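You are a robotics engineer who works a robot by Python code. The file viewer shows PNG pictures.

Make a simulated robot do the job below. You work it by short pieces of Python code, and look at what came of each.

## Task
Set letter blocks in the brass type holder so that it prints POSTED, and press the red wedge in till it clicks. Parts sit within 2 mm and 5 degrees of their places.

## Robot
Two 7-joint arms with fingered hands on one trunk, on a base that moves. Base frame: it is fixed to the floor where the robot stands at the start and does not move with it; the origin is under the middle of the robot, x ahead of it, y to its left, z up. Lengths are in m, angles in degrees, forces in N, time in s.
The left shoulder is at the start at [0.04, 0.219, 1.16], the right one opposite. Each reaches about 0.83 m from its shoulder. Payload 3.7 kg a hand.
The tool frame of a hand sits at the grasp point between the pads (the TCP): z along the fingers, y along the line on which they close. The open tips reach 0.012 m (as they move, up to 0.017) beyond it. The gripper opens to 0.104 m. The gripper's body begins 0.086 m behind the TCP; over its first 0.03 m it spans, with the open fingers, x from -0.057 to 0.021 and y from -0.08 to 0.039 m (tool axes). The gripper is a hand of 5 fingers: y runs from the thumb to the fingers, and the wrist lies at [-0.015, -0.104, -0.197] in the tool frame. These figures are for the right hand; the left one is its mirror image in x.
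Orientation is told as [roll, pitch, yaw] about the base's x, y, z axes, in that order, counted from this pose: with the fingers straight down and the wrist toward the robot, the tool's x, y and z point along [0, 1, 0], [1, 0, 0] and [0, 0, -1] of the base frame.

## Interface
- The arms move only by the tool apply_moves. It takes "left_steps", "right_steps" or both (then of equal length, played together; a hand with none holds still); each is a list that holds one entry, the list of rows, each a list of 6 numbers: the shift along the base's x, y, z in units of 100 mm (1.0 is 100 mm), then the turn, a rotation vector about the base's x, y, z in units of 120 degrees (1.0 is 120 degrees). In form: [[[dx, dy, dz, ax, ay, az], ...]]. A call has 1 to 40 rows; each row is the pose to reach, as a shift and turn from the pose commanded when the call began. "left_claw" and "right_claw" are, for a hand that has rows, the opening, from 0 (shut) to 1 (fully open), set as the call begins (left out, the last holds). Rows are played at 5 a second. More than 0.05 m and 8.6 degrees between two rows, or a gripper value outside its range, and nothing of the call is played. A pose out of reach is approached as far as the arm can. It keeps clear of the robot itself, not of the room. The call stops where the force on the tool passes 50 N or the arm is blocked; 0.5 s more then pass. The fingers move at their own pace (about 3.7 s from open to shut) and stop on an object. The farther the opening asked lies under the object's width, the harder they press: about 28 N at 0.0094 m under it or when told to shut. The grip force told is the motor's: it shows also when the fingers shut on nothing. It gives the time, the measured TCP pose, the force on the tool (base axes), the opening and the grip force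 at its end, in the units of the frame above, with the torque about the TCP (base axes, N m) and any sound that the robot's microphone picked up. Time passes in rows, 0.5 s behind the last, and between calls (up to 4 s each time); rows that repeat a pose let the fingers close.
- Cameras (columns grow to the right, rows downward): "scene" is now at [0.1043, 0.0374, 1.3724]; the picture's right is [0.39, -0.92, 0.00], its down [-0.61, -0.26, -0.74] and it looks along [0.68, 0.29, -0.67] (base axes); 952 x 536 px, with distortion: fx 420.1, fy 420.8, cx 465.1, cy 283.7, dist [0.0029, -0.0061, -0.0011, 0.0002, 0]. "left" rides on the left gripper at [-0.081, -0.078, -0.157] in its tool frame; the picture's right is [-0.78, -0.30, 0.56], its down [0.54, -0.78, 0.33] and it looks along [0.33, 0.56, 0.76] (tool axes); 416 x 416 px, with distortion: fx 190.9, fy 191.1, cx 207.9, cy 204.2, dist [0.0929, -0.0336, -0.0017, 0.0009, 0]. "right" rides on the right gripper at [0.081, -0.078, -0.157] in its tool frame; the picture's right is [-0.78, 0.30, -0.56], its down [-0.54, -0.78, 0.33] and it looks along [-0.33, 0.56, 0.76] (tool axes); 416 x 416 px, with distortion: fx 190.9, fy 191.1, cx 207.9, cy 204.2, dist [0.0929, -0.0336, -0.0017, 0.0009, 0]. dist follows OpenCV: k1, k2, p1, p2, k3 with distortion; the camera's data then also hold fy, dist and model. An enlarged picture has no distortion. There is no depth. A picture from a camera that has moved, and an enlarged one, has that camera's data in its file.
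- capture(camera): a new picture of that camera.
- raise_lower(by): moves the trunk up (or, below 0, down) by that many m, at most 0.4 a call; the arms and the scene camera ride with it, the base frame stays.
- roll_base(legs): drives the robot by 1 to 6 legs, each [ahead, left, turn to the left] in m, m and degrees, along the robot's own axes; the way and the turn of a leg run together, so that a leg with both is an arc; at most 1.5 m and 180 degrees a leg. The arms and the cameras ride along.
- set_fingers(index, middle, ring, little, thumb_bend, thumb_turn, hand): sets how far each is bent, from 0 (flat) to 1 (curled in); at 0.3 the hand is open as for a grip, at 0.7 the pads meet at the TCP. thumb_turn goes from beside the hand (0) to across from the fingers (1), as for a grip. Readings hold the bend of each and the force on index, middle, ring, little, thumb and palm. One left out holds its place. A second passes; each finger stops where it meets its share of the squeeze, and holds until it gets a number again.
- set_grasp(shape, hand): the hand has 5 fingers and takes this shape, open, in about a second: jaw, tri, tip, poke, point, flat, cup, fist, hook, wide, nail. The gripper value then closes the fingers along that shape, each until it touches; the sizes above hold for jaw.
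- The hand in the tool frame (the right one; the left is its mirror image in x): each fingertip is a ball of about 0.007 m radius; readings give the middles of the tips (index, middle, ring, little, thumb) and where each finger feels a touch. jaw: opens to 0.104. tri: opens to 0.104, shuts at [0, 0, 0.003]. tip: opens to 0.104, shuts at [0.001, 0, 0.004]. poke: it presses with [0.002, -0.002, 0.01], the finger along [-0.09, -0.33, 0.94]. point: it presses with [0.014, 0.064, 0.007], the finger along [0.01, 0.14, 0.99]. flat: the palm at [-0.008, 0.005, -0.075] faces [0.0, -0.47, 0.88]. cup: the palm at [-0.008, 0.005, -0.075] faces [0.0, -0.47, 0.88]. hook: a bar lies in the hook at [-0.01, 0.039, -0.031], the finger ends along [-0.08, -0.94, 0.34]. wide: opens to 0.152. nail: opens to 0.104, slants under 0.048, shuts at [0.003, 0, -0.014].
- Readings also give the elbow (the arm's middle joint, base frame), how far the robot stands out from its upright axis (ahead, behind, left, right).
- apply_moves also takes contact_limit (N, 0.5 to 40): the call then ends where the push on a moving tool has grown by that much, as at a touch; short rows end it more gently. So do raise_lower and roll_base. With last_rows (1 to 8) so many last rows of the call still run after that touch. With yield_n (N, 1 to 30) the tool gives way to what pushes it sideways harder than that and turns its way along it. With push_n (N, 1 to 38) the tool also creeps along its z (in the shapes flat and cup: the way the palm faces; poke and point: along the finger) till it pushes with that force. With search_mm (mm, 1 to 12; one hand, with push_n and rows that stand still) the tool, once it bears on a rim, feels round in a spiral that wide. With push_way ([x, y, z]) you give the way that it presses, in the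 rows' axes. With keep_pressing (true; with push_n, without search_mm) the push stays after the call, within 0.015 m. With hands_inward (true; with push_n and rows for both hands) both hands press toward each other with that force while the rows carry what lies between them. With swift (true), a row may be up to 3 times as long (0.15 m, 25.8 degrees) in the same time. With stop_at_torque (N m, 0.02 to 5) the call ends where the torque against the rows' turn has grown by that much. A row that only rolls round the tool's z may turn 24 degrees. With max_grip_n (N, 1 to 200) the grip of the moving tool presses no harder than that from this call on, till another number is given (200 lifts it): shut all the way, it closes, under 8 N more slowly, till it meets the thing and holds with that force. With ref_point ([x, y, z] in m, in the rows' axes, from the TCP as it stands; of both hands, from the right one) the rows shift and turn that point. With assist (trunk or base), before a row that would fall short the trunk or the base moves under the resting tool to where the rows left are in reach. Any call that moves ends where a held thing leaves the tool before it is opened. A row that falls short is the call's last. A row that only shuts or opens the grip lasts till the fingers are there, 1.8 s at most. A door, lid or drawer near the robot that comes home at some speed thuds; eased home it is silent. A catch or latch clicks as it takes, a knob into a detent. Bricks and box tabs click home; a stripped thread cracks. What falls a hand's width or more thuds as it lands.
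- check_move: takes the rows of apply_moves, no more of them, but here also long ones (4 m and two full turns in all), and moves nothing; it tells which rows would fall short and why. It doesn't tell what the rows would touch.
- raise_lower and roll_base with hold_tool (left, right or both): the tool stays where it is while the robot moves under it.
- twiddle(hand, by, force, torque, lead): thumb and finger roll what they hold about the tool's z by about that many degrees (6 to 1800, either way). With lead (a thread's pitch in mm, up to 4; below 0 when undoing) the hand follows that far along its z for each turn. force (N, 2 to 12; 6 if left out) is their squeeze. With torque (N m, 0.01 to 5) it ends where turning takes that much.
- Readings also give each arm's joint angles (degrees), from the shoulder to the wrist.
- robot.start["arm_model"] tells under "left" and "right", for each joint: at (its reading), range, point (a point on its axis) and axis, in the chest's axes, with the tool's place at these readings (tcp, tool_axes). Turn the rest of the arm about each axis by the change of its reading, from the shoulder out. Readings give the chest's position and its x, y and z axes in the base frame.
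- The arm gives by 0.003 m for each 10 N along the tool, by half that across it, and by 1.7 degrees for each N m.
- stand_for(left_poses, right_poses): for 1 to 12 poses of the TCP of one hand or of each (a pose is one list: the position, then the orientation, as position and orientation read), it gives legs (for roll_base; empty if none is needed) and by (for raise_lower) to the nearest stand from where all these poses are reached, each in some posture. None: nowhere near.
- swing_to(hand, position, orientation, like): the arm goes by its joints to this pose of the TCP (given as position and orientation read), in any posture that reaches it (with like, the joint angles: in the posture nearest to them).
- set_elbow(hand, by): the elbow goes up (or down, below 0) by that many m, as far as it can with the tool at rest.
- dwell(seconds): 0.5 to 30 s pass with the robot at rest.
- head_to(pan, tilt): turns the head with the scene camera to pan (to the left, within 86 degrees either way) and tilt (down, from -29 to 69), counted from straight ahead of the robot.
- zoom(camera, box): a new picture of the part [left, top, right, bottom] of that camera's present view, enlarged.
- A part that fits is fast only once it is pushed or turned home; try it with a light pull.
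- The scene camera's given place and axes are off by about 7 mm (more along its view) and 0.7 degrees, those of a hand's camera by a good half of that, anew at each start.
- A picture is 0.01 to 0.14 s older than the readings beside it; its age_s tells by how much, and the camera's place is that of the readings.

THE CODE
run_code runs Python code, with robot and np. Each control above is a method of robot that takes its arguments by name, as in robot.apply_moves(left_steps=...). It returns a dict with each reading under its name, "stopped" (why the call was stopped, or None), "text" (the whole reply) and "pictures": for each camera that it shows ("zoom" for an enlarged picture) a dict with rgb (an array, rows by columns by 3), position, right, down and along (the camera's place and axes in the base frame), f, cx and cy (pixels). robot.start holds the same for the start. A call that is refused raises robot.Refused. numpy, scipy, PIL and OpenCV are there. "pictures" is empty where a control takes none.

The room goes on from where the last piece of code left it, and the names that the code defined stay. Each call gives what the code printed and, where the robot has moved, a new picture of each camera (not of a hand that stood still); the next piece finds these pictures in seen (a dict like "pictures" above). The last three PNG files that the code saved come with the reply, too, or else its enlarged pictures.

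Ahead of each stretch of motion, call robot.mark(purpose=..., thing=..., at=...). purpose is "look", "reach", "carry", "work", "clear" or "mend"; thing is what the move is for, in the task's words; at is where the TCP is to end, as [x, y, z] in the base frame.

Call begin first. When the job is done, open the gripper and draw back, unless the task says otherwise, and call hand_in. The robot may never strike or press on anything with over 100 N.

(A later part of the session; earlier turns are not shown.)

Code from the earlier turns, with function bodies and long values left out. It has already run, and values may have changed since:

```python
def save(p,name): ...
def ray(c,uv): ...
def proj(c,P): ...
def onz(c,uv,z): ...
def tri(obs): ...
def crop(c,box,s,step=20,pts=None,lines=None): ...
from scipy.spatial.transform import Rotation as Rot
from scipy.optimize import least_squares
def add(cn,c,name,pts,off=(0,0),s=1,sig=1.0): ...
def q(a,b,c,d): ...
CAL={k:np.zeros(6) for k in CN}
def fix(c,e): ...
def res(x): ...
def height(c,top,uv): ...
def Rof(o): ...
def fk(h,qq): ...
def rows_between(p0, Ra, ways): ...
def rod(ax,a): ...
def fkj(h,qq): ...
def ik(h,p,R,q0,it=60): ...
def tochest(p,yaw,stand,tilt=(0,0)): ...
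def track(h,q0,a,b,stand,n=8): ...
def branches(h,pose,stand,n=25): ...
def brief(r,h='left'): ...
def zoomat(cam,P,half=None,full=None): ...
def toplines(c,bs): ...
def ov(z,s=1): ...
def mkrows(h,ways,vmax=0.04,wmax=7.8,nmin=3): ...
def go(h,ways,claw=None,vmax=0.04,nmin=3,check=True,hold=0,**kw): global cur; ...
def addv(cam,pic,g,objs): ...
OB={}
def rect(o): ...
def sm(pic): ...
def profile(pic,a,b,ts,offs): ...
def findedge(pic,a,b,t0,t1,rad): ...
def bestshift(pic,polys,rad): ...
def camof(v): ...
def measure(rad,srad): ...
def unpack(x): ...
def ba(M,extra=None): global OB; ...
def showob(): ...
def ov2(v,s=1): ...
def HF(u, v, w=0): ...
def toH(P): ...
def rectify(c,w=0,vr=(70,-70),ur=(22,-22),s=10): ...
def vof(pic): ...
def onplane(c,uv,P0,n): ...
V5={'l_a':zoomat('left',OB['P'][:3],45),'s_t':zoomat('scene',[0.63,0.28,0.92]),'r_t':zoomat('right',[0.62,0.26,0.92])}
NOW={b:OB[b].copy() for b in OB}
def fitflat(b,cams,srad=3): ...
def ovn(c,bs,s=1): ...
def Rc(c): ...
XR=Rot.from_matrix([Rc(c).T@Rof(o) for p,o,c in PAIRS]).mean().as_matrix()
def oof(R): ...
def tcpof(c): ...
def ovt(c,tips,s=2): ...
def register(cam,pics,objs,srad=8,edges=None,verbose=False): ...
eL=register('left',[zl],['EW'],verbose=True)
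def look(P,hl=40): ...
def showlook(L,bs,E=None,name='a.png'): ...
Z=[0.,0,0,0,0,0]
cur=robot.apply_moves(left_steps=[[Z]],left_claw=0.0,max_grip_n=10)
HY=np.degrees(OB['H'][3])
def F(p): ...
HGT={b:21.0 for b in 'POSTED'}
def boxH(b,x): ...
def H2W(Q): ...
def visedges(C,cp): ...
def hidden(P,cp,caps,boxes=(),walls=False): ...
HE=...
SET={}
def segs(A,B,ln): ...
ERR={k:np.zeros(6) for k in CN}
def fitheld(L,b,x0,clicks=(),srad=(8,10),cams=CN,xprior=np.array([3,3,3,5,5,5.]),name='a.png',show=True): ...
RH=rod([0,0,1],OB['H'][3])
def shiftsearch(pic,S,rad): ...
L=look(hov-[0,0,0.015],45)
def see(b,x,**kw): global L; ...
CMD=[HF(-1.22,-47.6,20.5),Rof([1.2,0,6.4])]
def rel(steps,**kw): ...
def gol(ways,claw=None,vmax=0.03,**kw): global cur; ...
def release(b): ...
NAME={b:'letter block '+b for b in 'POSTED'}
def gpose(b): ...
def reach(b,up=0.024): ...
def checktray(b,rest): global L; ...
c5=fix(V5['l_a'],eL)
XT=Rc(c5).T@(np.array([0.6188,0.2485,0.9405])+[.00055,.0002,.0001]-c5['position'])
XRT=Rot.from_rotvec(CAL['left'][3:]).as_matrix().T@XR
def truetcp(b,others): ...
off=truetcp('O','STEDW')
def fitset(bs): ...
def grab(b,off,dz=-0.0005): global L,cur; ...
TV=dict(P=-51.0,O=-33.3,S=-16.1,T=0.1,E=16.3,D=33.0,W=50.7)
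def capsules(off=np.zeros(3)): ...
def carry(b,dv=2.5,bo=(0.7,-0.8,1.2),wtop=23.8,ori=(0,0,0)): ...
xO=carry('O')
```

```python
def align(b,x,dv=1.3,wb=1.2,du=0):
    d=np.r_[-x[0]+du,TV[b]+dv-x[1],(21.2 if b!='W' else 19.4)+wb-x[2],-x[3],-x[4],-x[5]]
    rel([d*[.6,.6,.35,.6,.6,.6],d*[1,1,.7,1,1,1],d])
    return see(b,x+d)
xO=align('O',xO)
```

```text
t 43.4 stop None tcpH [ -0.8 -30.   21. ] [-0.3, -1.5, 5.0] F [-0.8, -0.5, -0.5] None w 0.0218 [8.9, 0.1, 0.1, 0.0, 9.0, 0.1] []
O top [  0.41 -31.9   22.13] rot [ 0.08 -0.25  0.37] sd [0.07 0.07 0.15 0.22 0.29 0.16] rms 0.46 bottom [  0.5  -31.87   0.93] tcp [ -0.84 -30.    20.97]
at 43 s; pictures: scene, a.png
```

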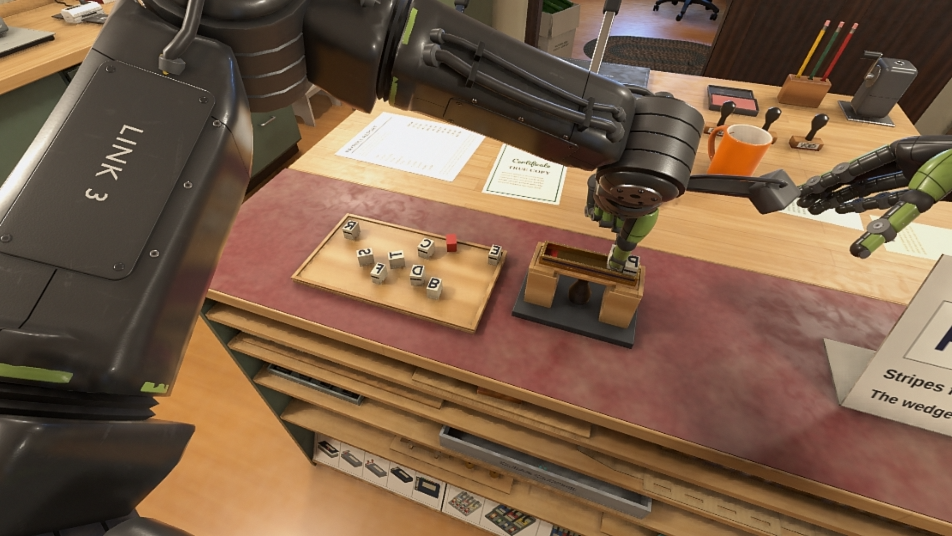

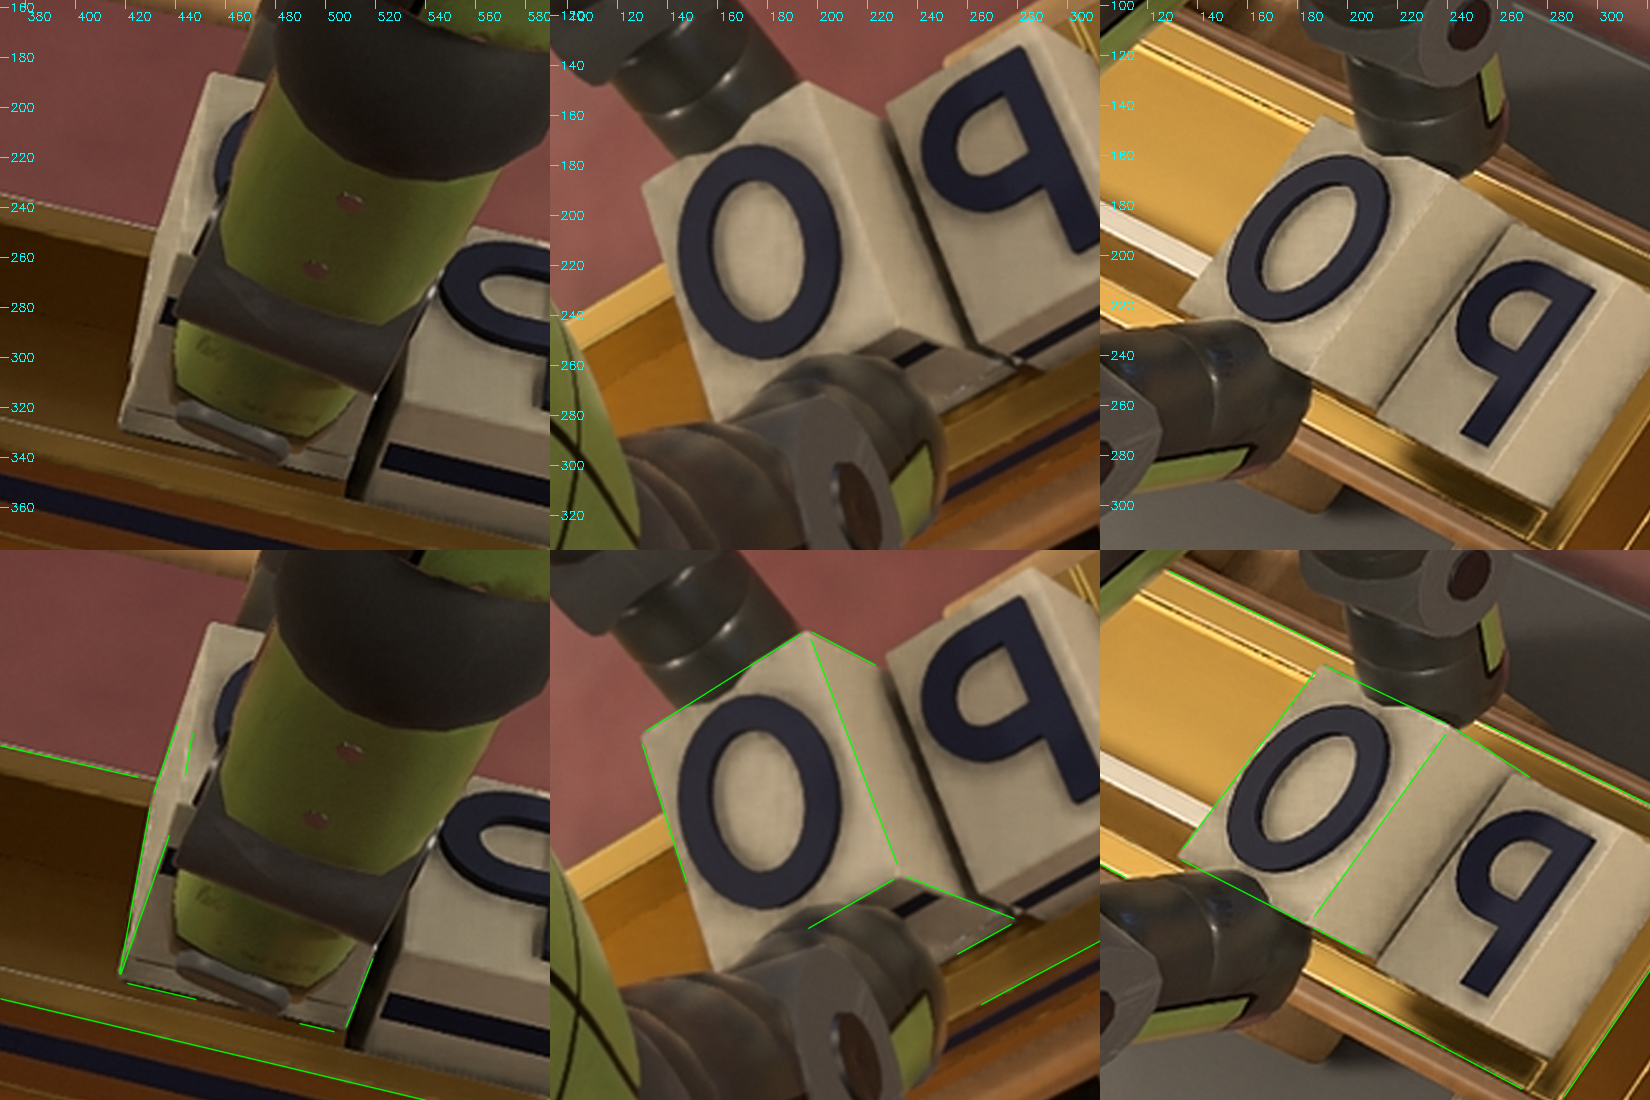

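```python
def insert(b,x,gain=1.25,extra=0.15):
    bu=boxH(b,x)[4:].mean(0)[0];du=-bu*gain;dv=TV[b]-extra-x[1];dw=12.3-x[2]
    rows=[(du,0,-0.15),(du,0,-0.6),(du,0,-1.5),(du,0,-3.0),(du,.35*dv,dw*0.5),(du,.75*dv,dw*0.7),(du,dv,dw*0.87),(du,dv,dw)]
    r=rel(rows,contact_limit=4)
    return see(b,x+[du,dv,dw,0,0,0] if r['stopped'] is None else x+[du,0,-1,0,0,0],xprior=np.array([2,2,2,.4,.4,.6]))
xO=insert('O',xO)
```

```text
t 45.4 stop None tcpH [  0.1 -30.3  10. ] [-0.4, -1.5, 4.9] F [0.4, -0.6, 1.4] None w 0.0219 [8.8, 0.1, 0.1, 0.0, 9.1, 0.0] []
O top [ -0.04 -33.37  12.26] rot [ 0.09 -0.11  0.66] sd [0.07 0.08 0.16 0.26 0.32 0.22] rms 0.49 bottom [ -0.   -33.34  -8.94] tcp [  0.14 -30.29   9.97]
at 45 s; pictures: scene, left, a.png
```

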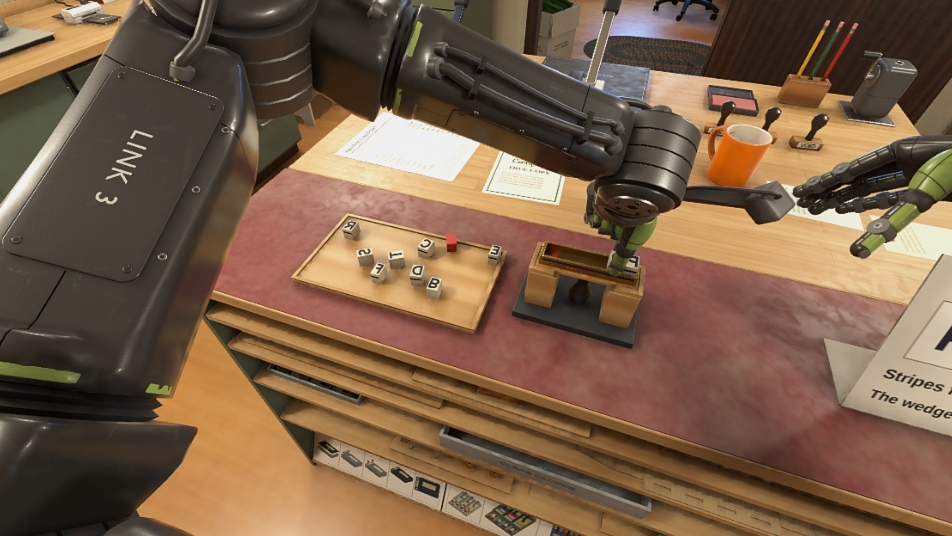

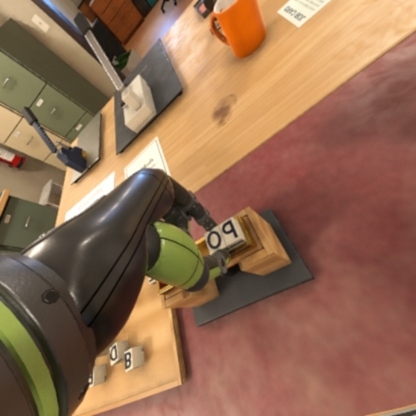

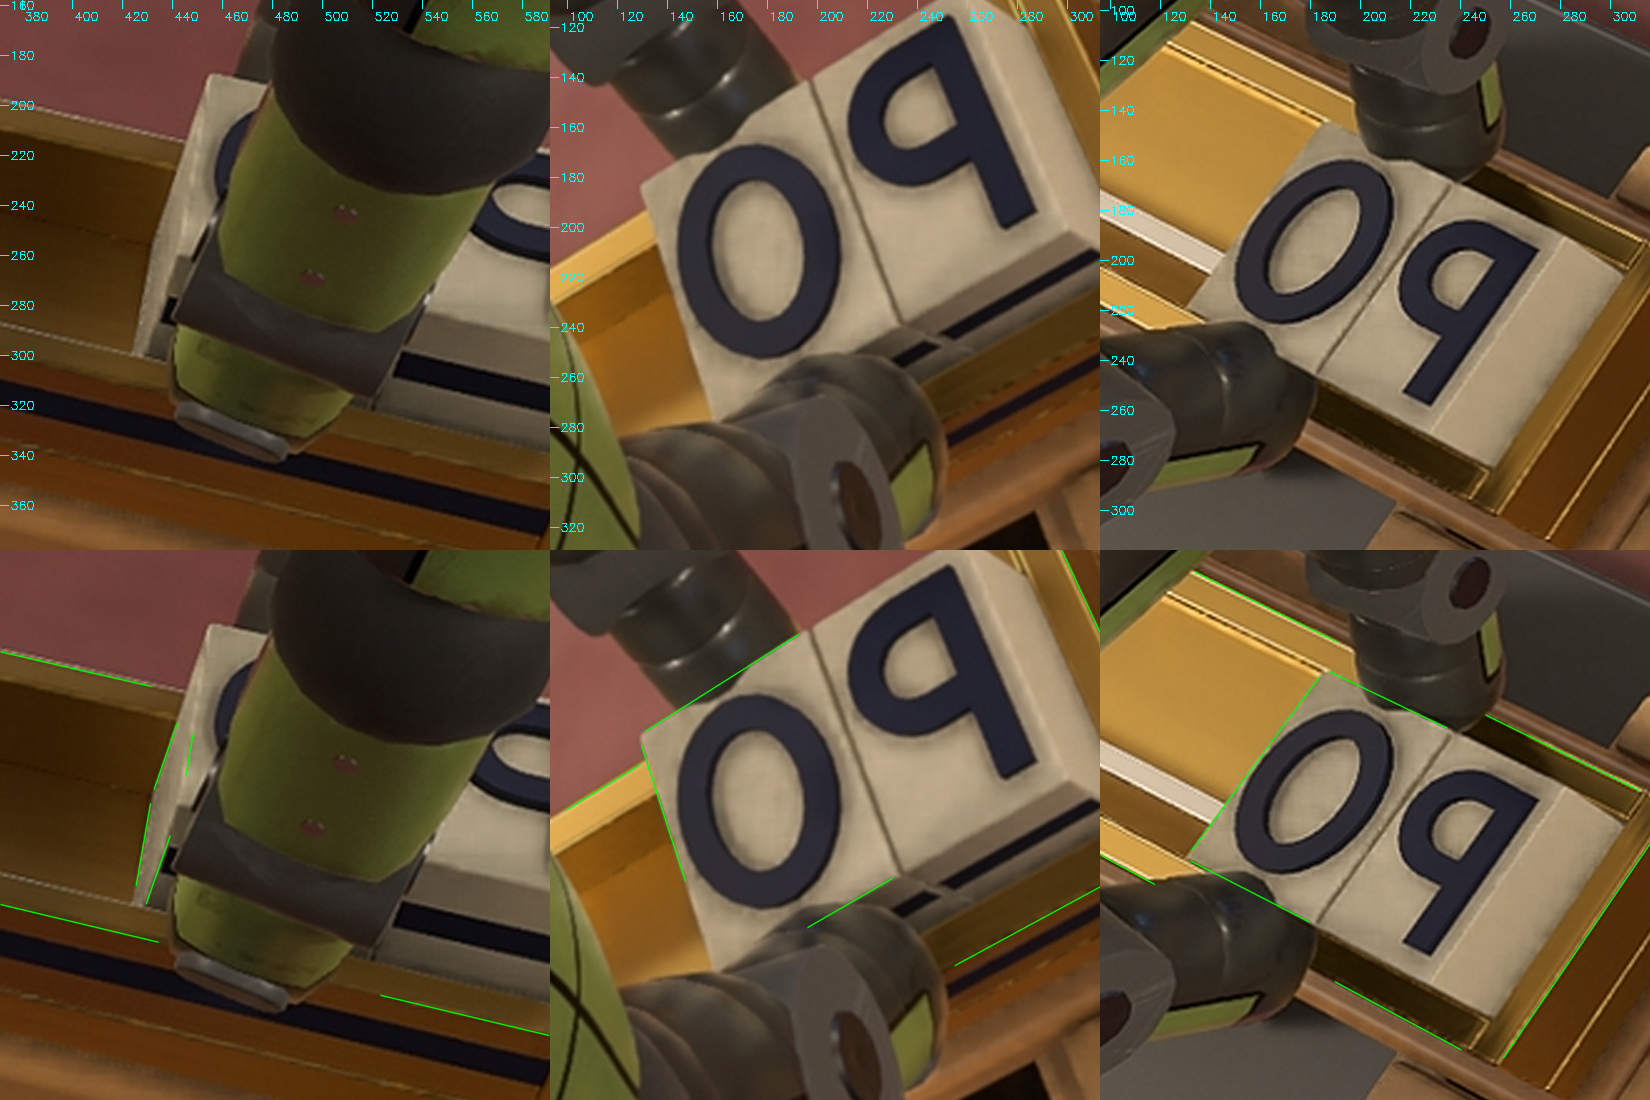

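```python
SET['O']=xO
release('O');reach('S');off=None
checktray('S','STEDW');off=truetcp('S','TEDW')
def sidegap(b,k):
    o=NOW[b];return ((rect(NOW[k])-o[:3])@rod([0,0,1],o[3])*1000).round(1)[:,:2]
print(sidegap('S','T'))
zh=zoomat('scene',OB['H'][:3]);zr=zoomat('right',HF(0,0,8),42);save(np.hstack([zh['rgb'][60:476],zr['rgb']]),'b.png')
```

```text
t 47.4 stop None tcpH [ -0.4 -31.6  32.7] [-0.4, -1.5, 4.9] F [0.3, -0.5, 0.1] None w 0.0355 [0.1, 0.0, 0.0, 0.0, 0.0, 0.1] []
t 53.2 stop None err mm [ 0.2  0.5 -0.7] [-0.2, -0.2, 130.9] F [0.5, -0.3, 0.2] w 0.0355 [0.0, 0.0, 0.0, 0.1, 0.0, 0.1] [109.4, 33.2, -130.8, 74.6, 100.8, -101.3, 157.9]
scene [ 0.58 -0.63] -0.11 0.14
left [2.56 0.49] 0.13 0.53
right [ 0.07 -0.08] 0.27 0.0
left reg [-1.7322  0.009   0.3954] [-0.0037 -0.1288  0.0337] 17 0.8798044984698081
['S'] true-CMD mm [0.58 0.74 1.48] ori [ -0.09  -0.15 130.9 ] [  0.     0.   131.13]
[[-58.2  28.1]
 [-59.   11.2]
 [-35.   10. ]
 [-34.2  27. ]]
at 53 s; pictures: scene, left, a.png, b.png
```

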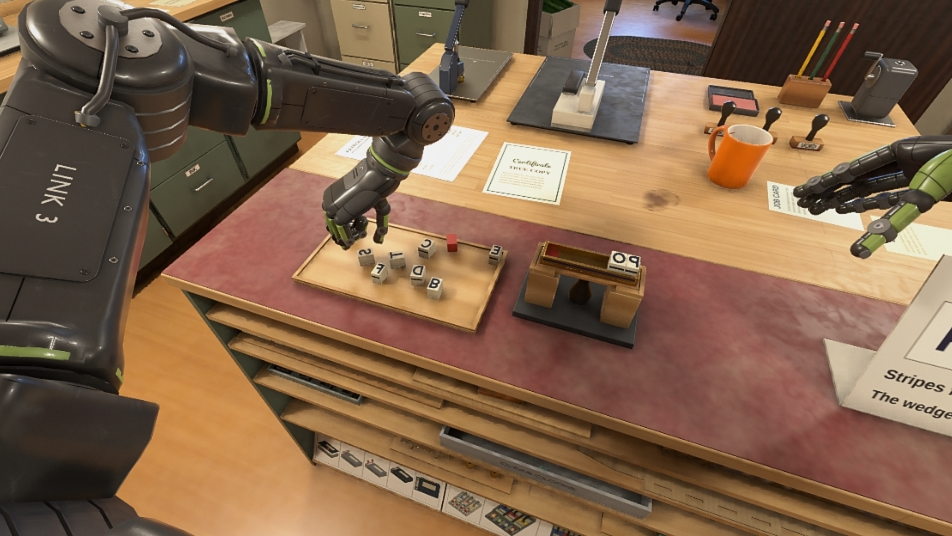

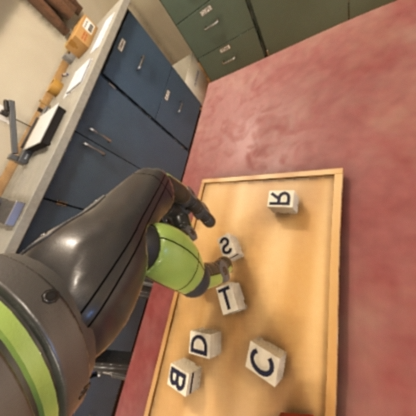

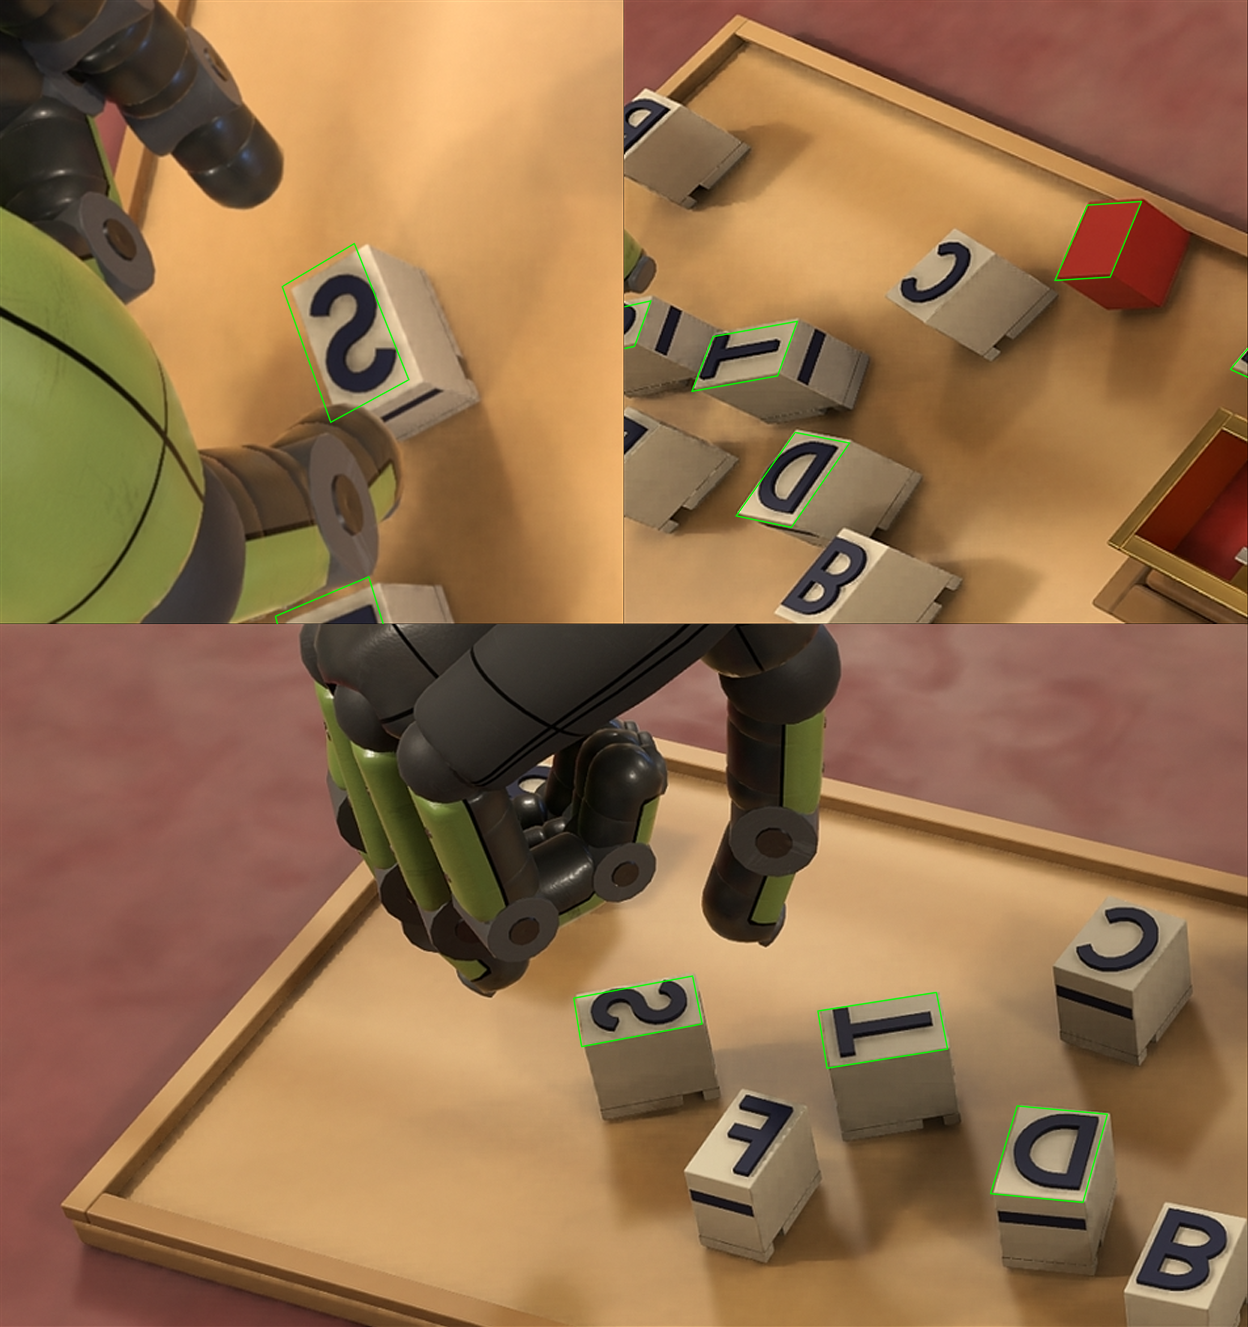

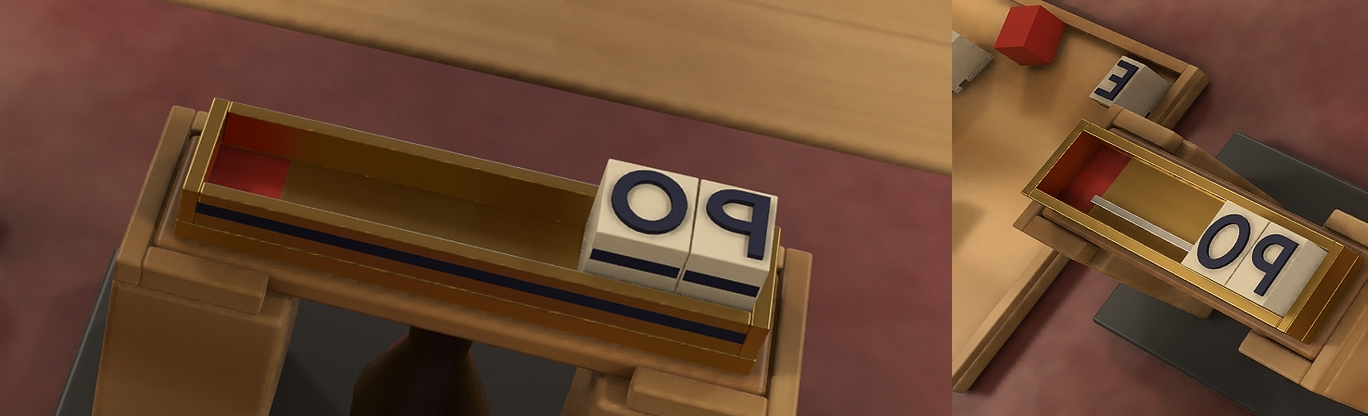

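```python
def truetcp(b,others):
    pics=[L['left']];objs=[b];full=robot.capture(camera='left')['pictures']['left']
    for k in others: pics.append(zoomat('left',NOW[k][:3],full=full));objs.append(k)
    e=register('left',pics,objs,srad=16,verbose=True);c=fix(L['left'],e)
    p=c['position']+Rc(c)@XT;print(objs,'true-CMD mm',((p-CMD[0])*1000).round(2),'ori',oof(Rc(c)@XRT).round(2),oof(CMD[1]).round(2));return p-CMD[0]
off=truetcp('S','TD')
assert np.abs(off).max()<0.0025
grab('S',off)
```

```text
left reg [-1.1934  0.1034  1.7494] [ 0.0628 -0.0531 -0.0242] 36 0.6639279411158238
['S', 'T', 'D'] true-CMD mm [0.35 1.39 0.01] ori [ -0.2   -0.18 130.88] [  0.     0.   131.13]
t 54.7 stop None err mm [-0.6  0.8 -0.2] [-0.2, -0.2, 130.9] F [0.1, 0.5, 0.3] w 0.0355 [0.0, 0.0, 0.1, 0.0, 0.0, 0.0] [107.3, 32.4, -132.2, 74.4, 100.9, -98.5, 158.9]
pre [1.9178 1.3518] 0.43509576157040375
56.2 None 0.0197 [9.3, 0.1, 0.1, 0.0, 9.2, 0.0] [[0.0001, 0.0116, 0.0037], None, None, None, [0.0001, -0.0119, 0.0029]] [-0.6, 0.2, 0.1]
at 56 s; pictures: scene, left, a.png
```

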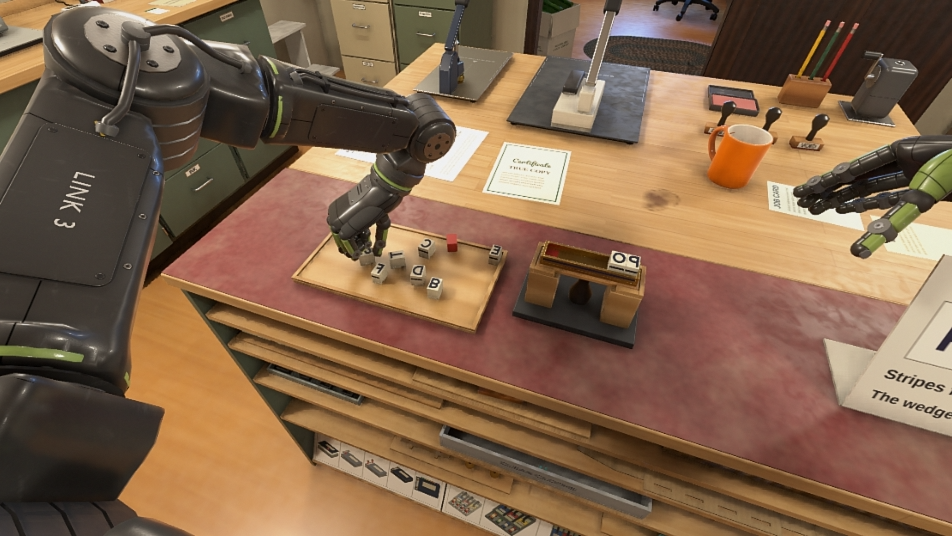

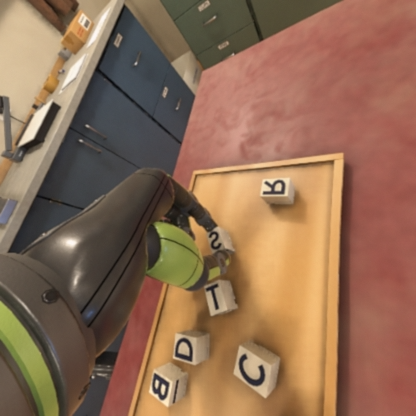

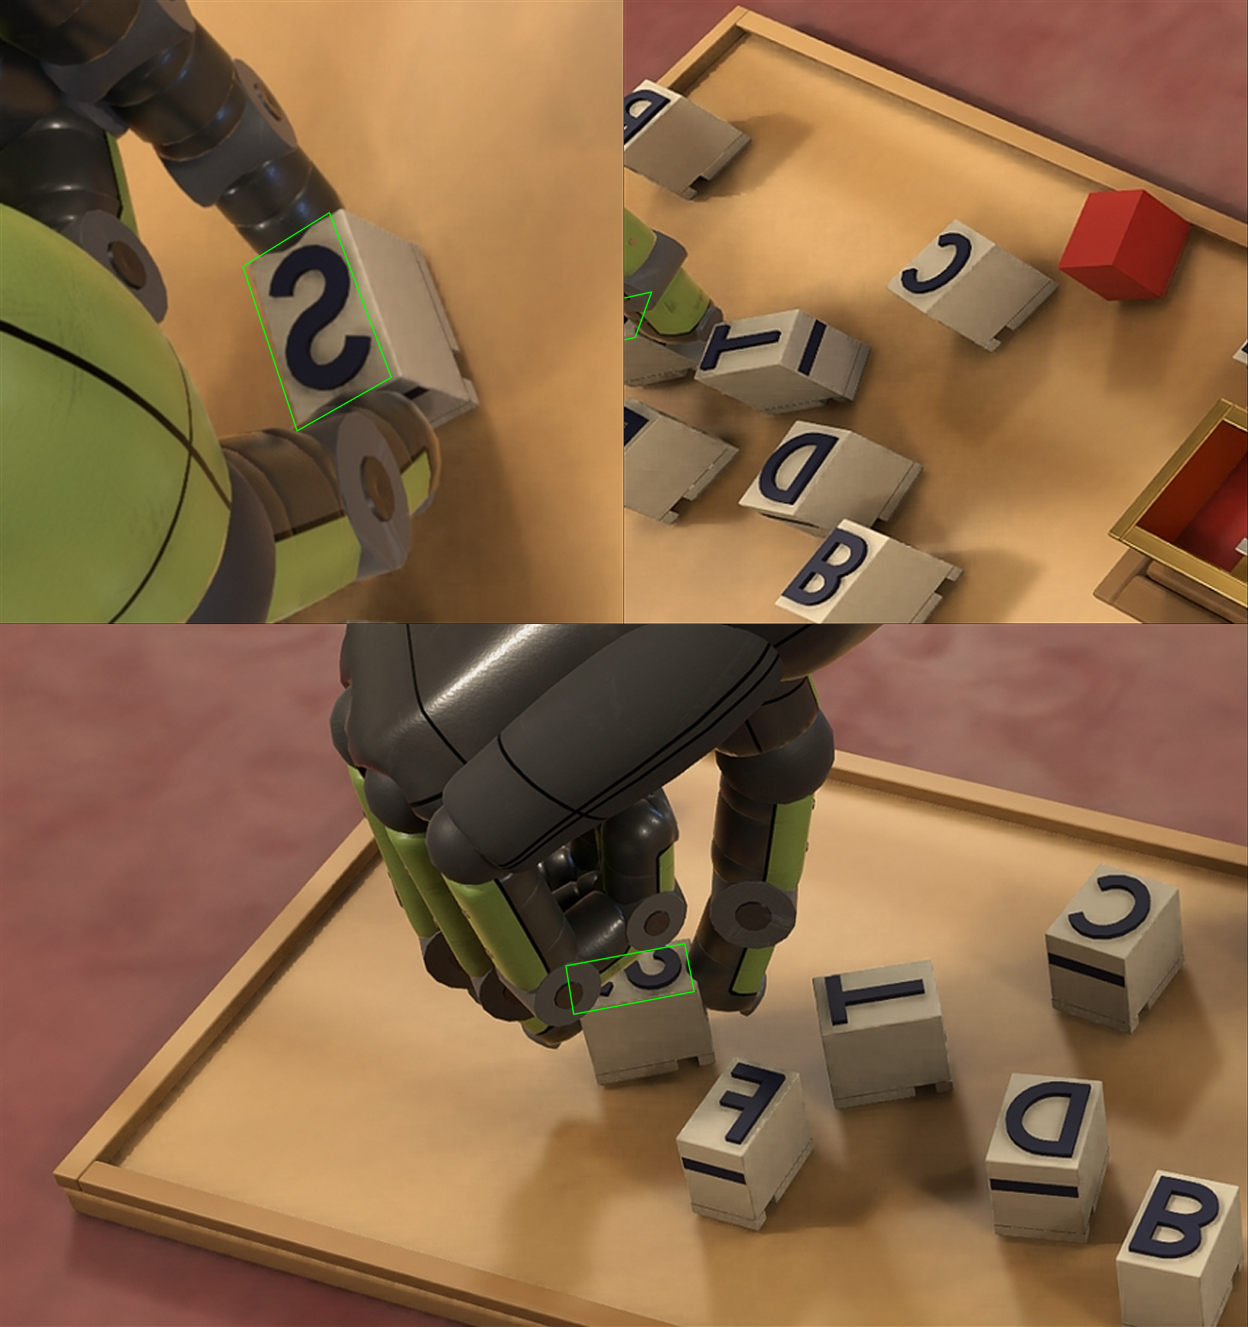

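```python
xS=carry('S',dv=2.5,bo=(0.6,-2.2,2.2),wtop=24.2)
```

```text
t 62.2 stop None err mm [ 0.9 -0.  -0.5] [-0.1, -0.2, 5.2] F [-0.2, 0.2, -0.1] w 0.0197 [9.0, 0.1, 0.0, 0.1, 9.1, 0.0] [115.3, 15.2, -114.3, 97.3, 73.5, -64.9, 88.6]
S top [ -0.55 -15.31  24.11] rot [2.75 0.71 0.1 ] sd [0.07 0.1  0.11 0.31 0.23 0.22] rms 0.52 bottom [ -0.81 -14.29   2.94] tcp [  0.25 -11.53  21.47]
at 62 s; pictures: scene, left, a.png
```

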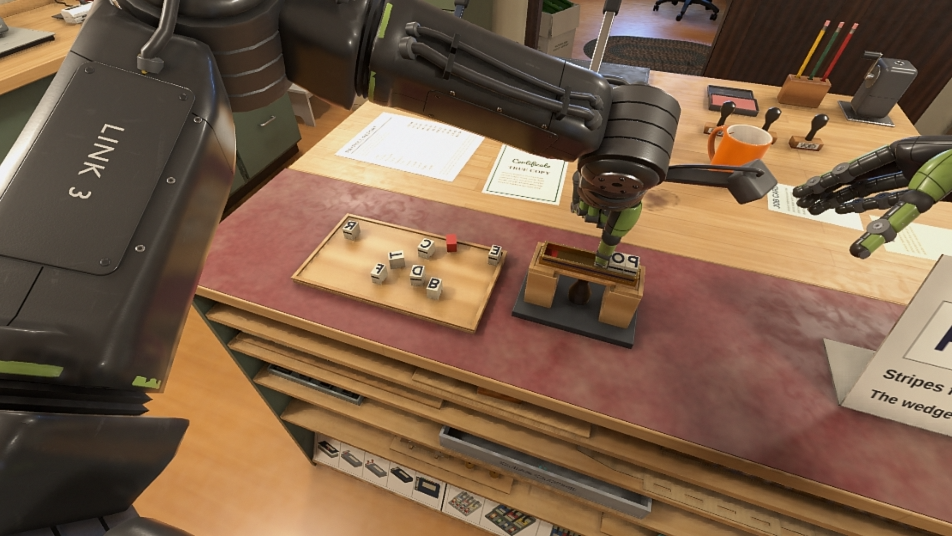

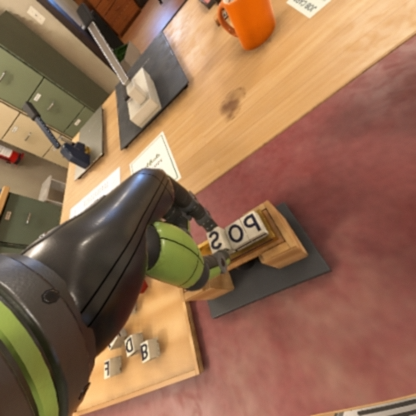

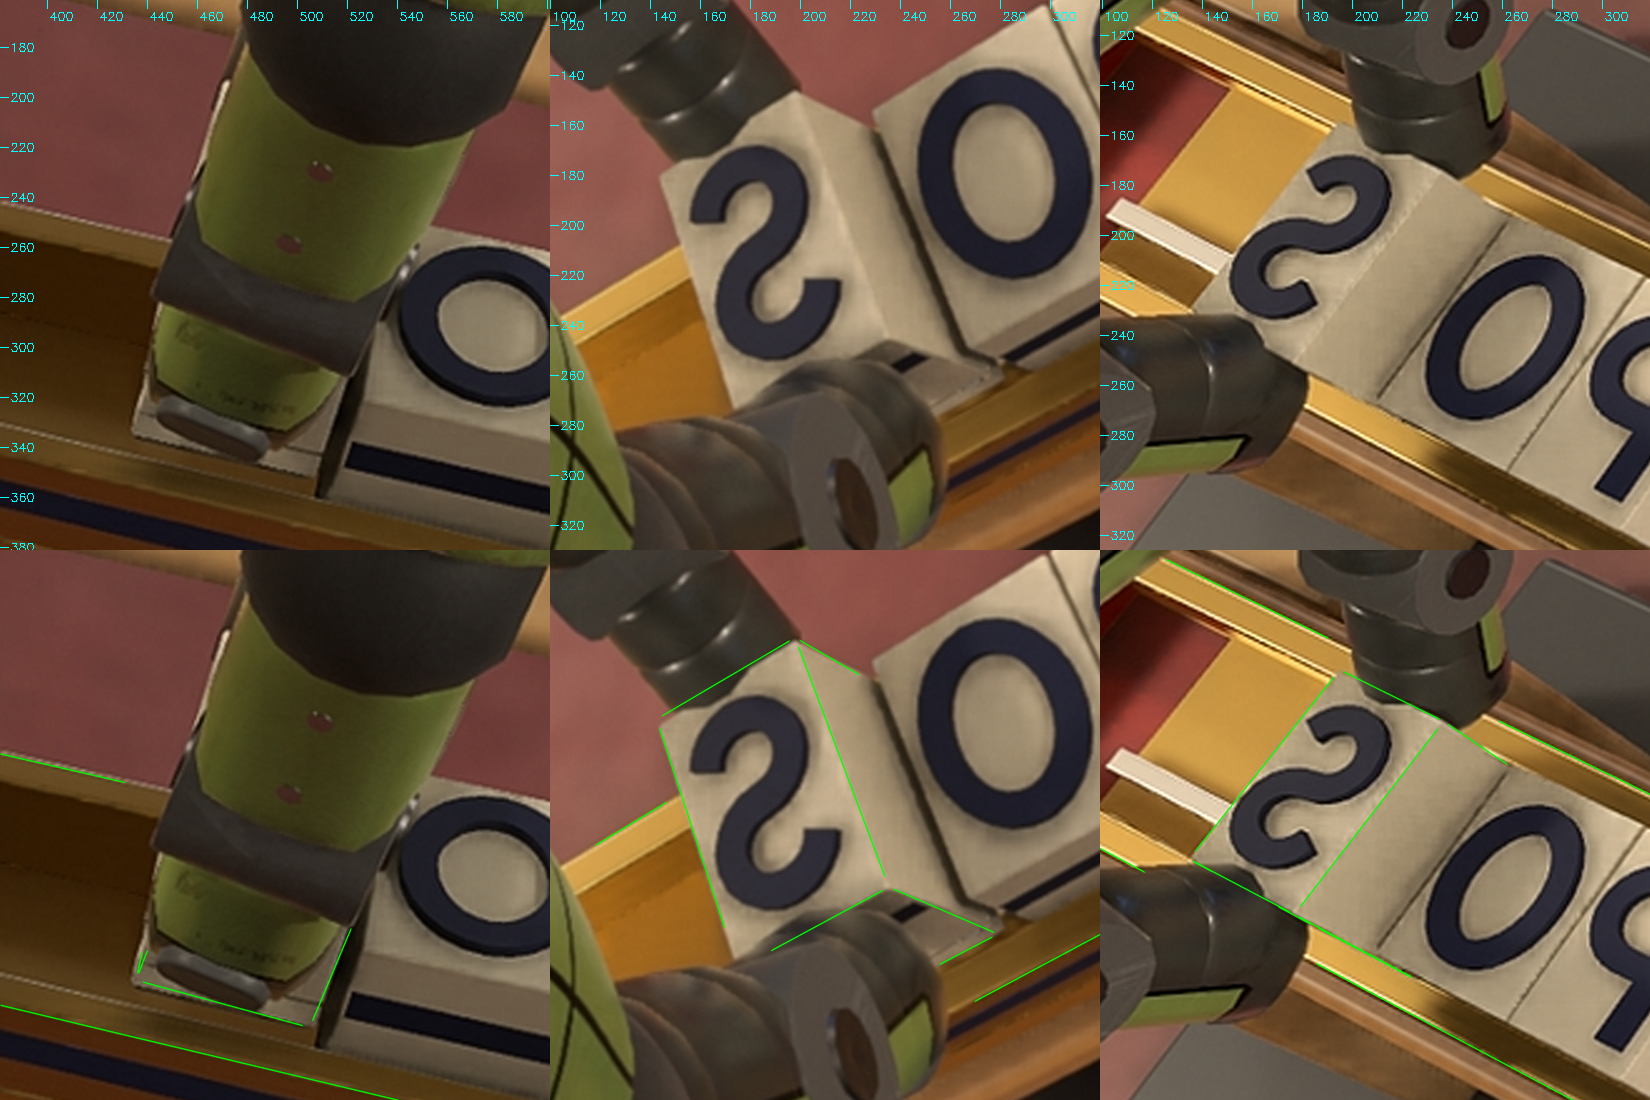

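```python
_caps=capsules
def capsules(off=None):
    p=CMD[0]+[0.0003,-0.0012,0.001];R=CMD[1];th=np.array(cur['left_fingertips'][4])
    return [(a+[0,-.0007,0],b+[0,-.0007,0],r) for a,b,r in _caps()]+[(p+R@(th+[-.003,-.008,.0055]),p+R@(th+[.003,-.008,.0055]),.0028)]
cl_=[('scene',4,np.array([434.2,333.8])),('scene',5,np.array([506.2,351.4])),('left',2,np.array([198.4,146.4])),('left',3,np.array([143.6,180.8])),('right',3,np.array([192.6,154.4])),('right',0,np.array([135.4,229.6]))]
for k in ('scene','right'):
    for Q in [(16.2,-40,0),(-16.2,-40,0),(-16.2,20,0)]: cl_.append((k,Q,proj(fix(L[k],CAL[k]+ERR[k]),H2W(np.array(Q)))[0]))
xS=fitheld(L,'S',np.r_[xS[:3],0,0,0],cl_)
```

```text
S top [ -0.56 -15.33  24.14] rot [2.81 0.71 0.12] sd [0.07 0.12 0.17 0.32 0.23 0.22] rms 0.51 bottom [ -0.82 -14.3    2.96] tcp [  0.25 -11.53  21.47]
at 62 s; pictures: a.png
```

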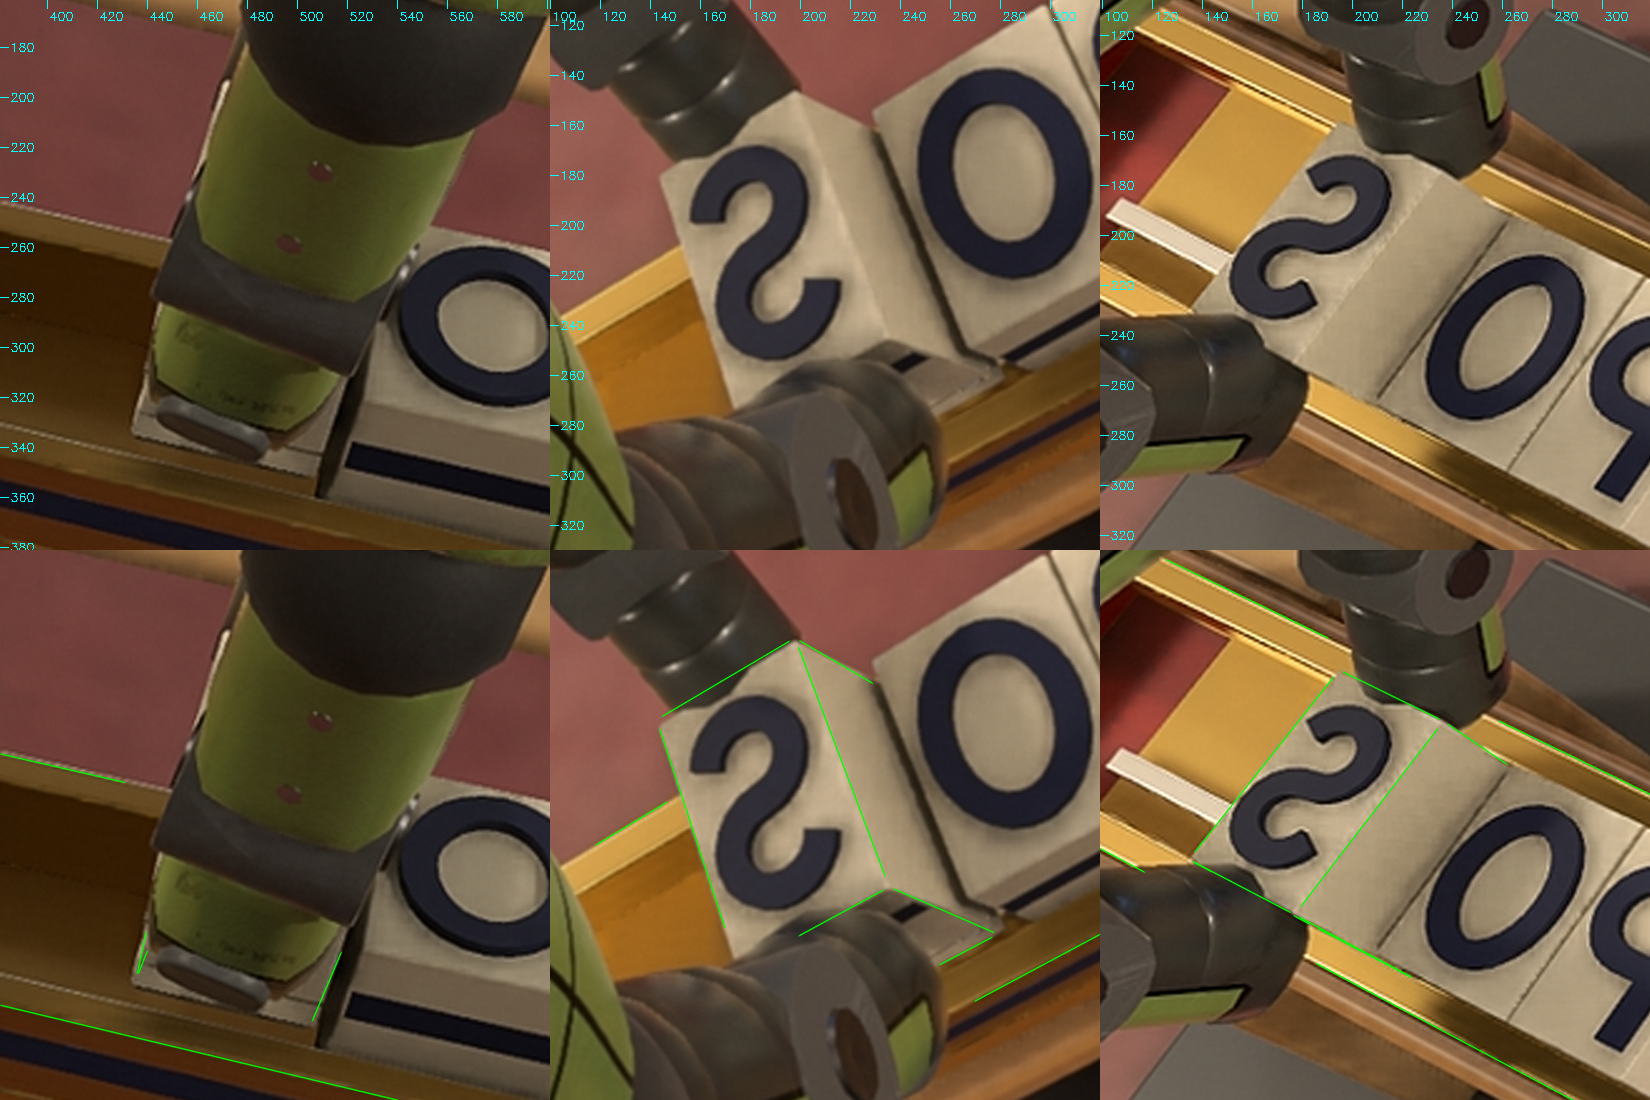

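```python
HE0=list(HE[:4])
def setrefs():
    HE[:]=HE0
    for b,x in SET.items():
        C=boxH(b,np.r_[x[:2],12.35,0,0,x[5]]);HE.extend([(tuple(C[0]),tuple(C[1])),(tuple(C[2]),tuple(C[3]))])
        if b=='P': HE.append((tuple(C[1]),tuple(C[2])))
setrefs()
xS=fitheld(L,'S',xS,srad=(0,0),show=False)
def wire(L,b,x,name='a.png',h=75,s=3.7):
    ims=[];Bx=boxH(b,x)
    for k in L:
        c=fix(L[k],CAL[k]+ERR[k]);u,v=proj(c,H2W(Bx.mean(0)))[0].astype(int);hh=h+15*(k=='scene');bx=(u-h,v-90,u+h,v+90);p=proj(c,H2W(Bx))
        ims.append(crop(L[k],bx,s,20,pts=p))
    save(np.hstack(ims),name)
wire(L,'S',xS)
```

```text
S top [ -0.44 -15.    23.85] rot [2.77 0.92 0.32] sd [0.07 0.12 0.16 0.32 0.23 0.23] rms 0.58 bottom [ -0.79 -13.98   2.67] tcp [  0.25 -11.53  21.47]
at 62 s; pictures: a.png
```

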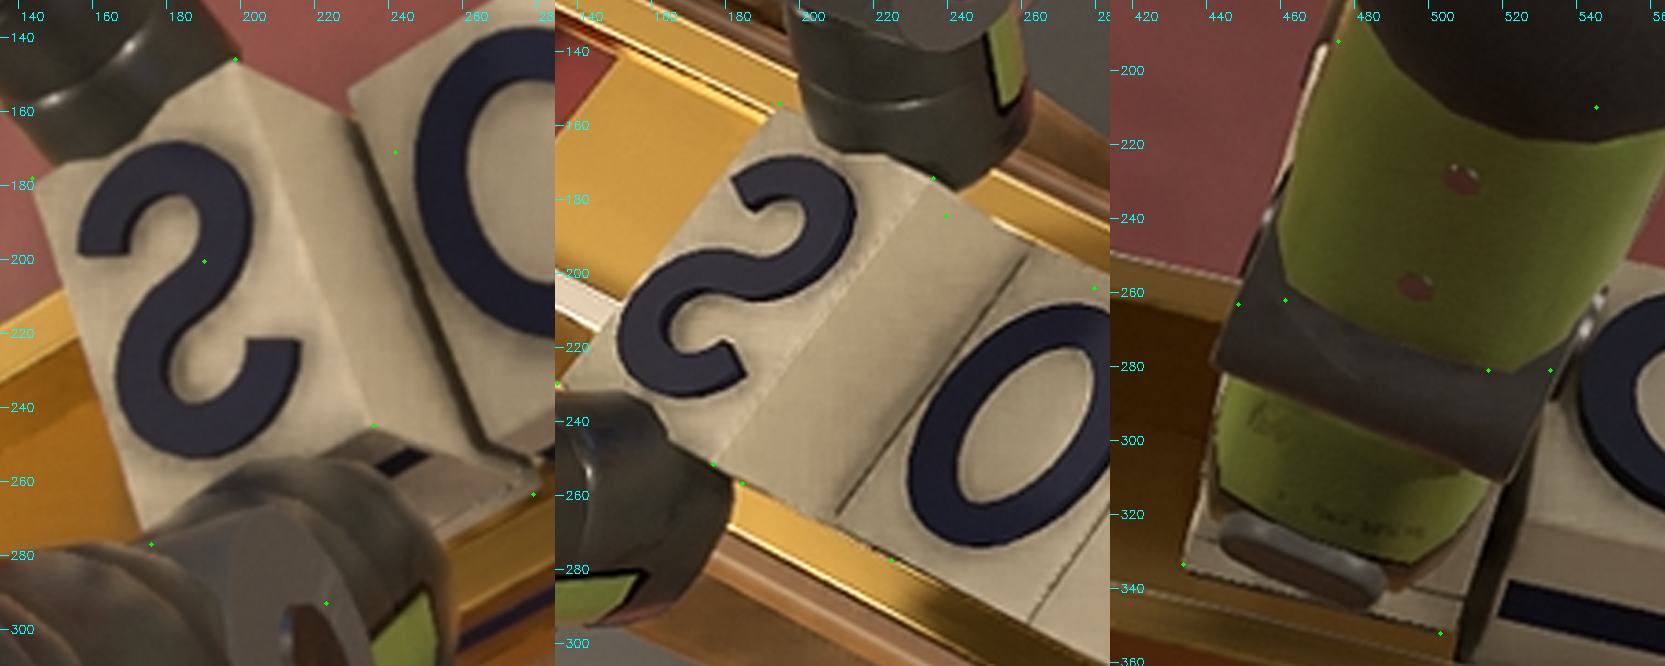

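```python
def fitclick(L,b,x0,clicks):
    cams={k:fix(L[k],CAL[k]+ERR[k]) for k in L}
    def res(v):
        C=H2W(boxH(b,v[:6]));r=[(v[3:6])/5,v[6:]/0.25]
        for k,i,uv in clicks:
            r.append((proj(cams[k],C[i]+(v[6:]/1000 if k=='left' else 0))[0]-uv)/0.7)
        return np.concatenate(r)
    S=least_squares(res,np.r_[x0,0,0,0]);x=S.x[:6];sd=np.sqrt(np.diag(np.linalg.inv(S.jac.T@S.jac)))[:6]
    print(b,'top',x[:3].round(2),'rot',x[3:].round(2),'sd',sd.round(2),'bottom',boxH(b,x)[4:].mean(0).round(2),'res',(S.fun[6:]*.7).round(1),S.x[6:]);return x
xS=fitclick(L,'S',xS,[('left',2,(198.5,146)),('left',3,(143.6,180.5)),('left',1,(234.5,246.2)),('left',5,(281.2,260.8)),
 ('right',3,(194.3,154.4)),('right',2,(235.4,174.1)),('right',0,(134.8,229.2)),('right',1,(176.7,251.1)),
 ('scene',3,(471,192.9)),('scene',4,(433.7,335)),('scene',5,(506.4,352.1))])
wire(L,'S',xS)
```

```text
S top [ -0.39 -14.44  23.43] rot [0.35 0.3  0.49] sd [0.08 0.1  0.11 0.36 0.41 0.3 ] bottom [ -0.5  -14.31   2.24] res [-1.4  0.6  0.3 -0.7  0.6 -0.6  0.1  0.8  0.1 -0.6 -0.7 -1.1  0.6  0.6 -0.6 -0.5  1.3  0.4  1.   0.8 -1.5  0.3] [-0.0195 -0.1847 -0.1126]
at 62 s; pictures: a.png
```

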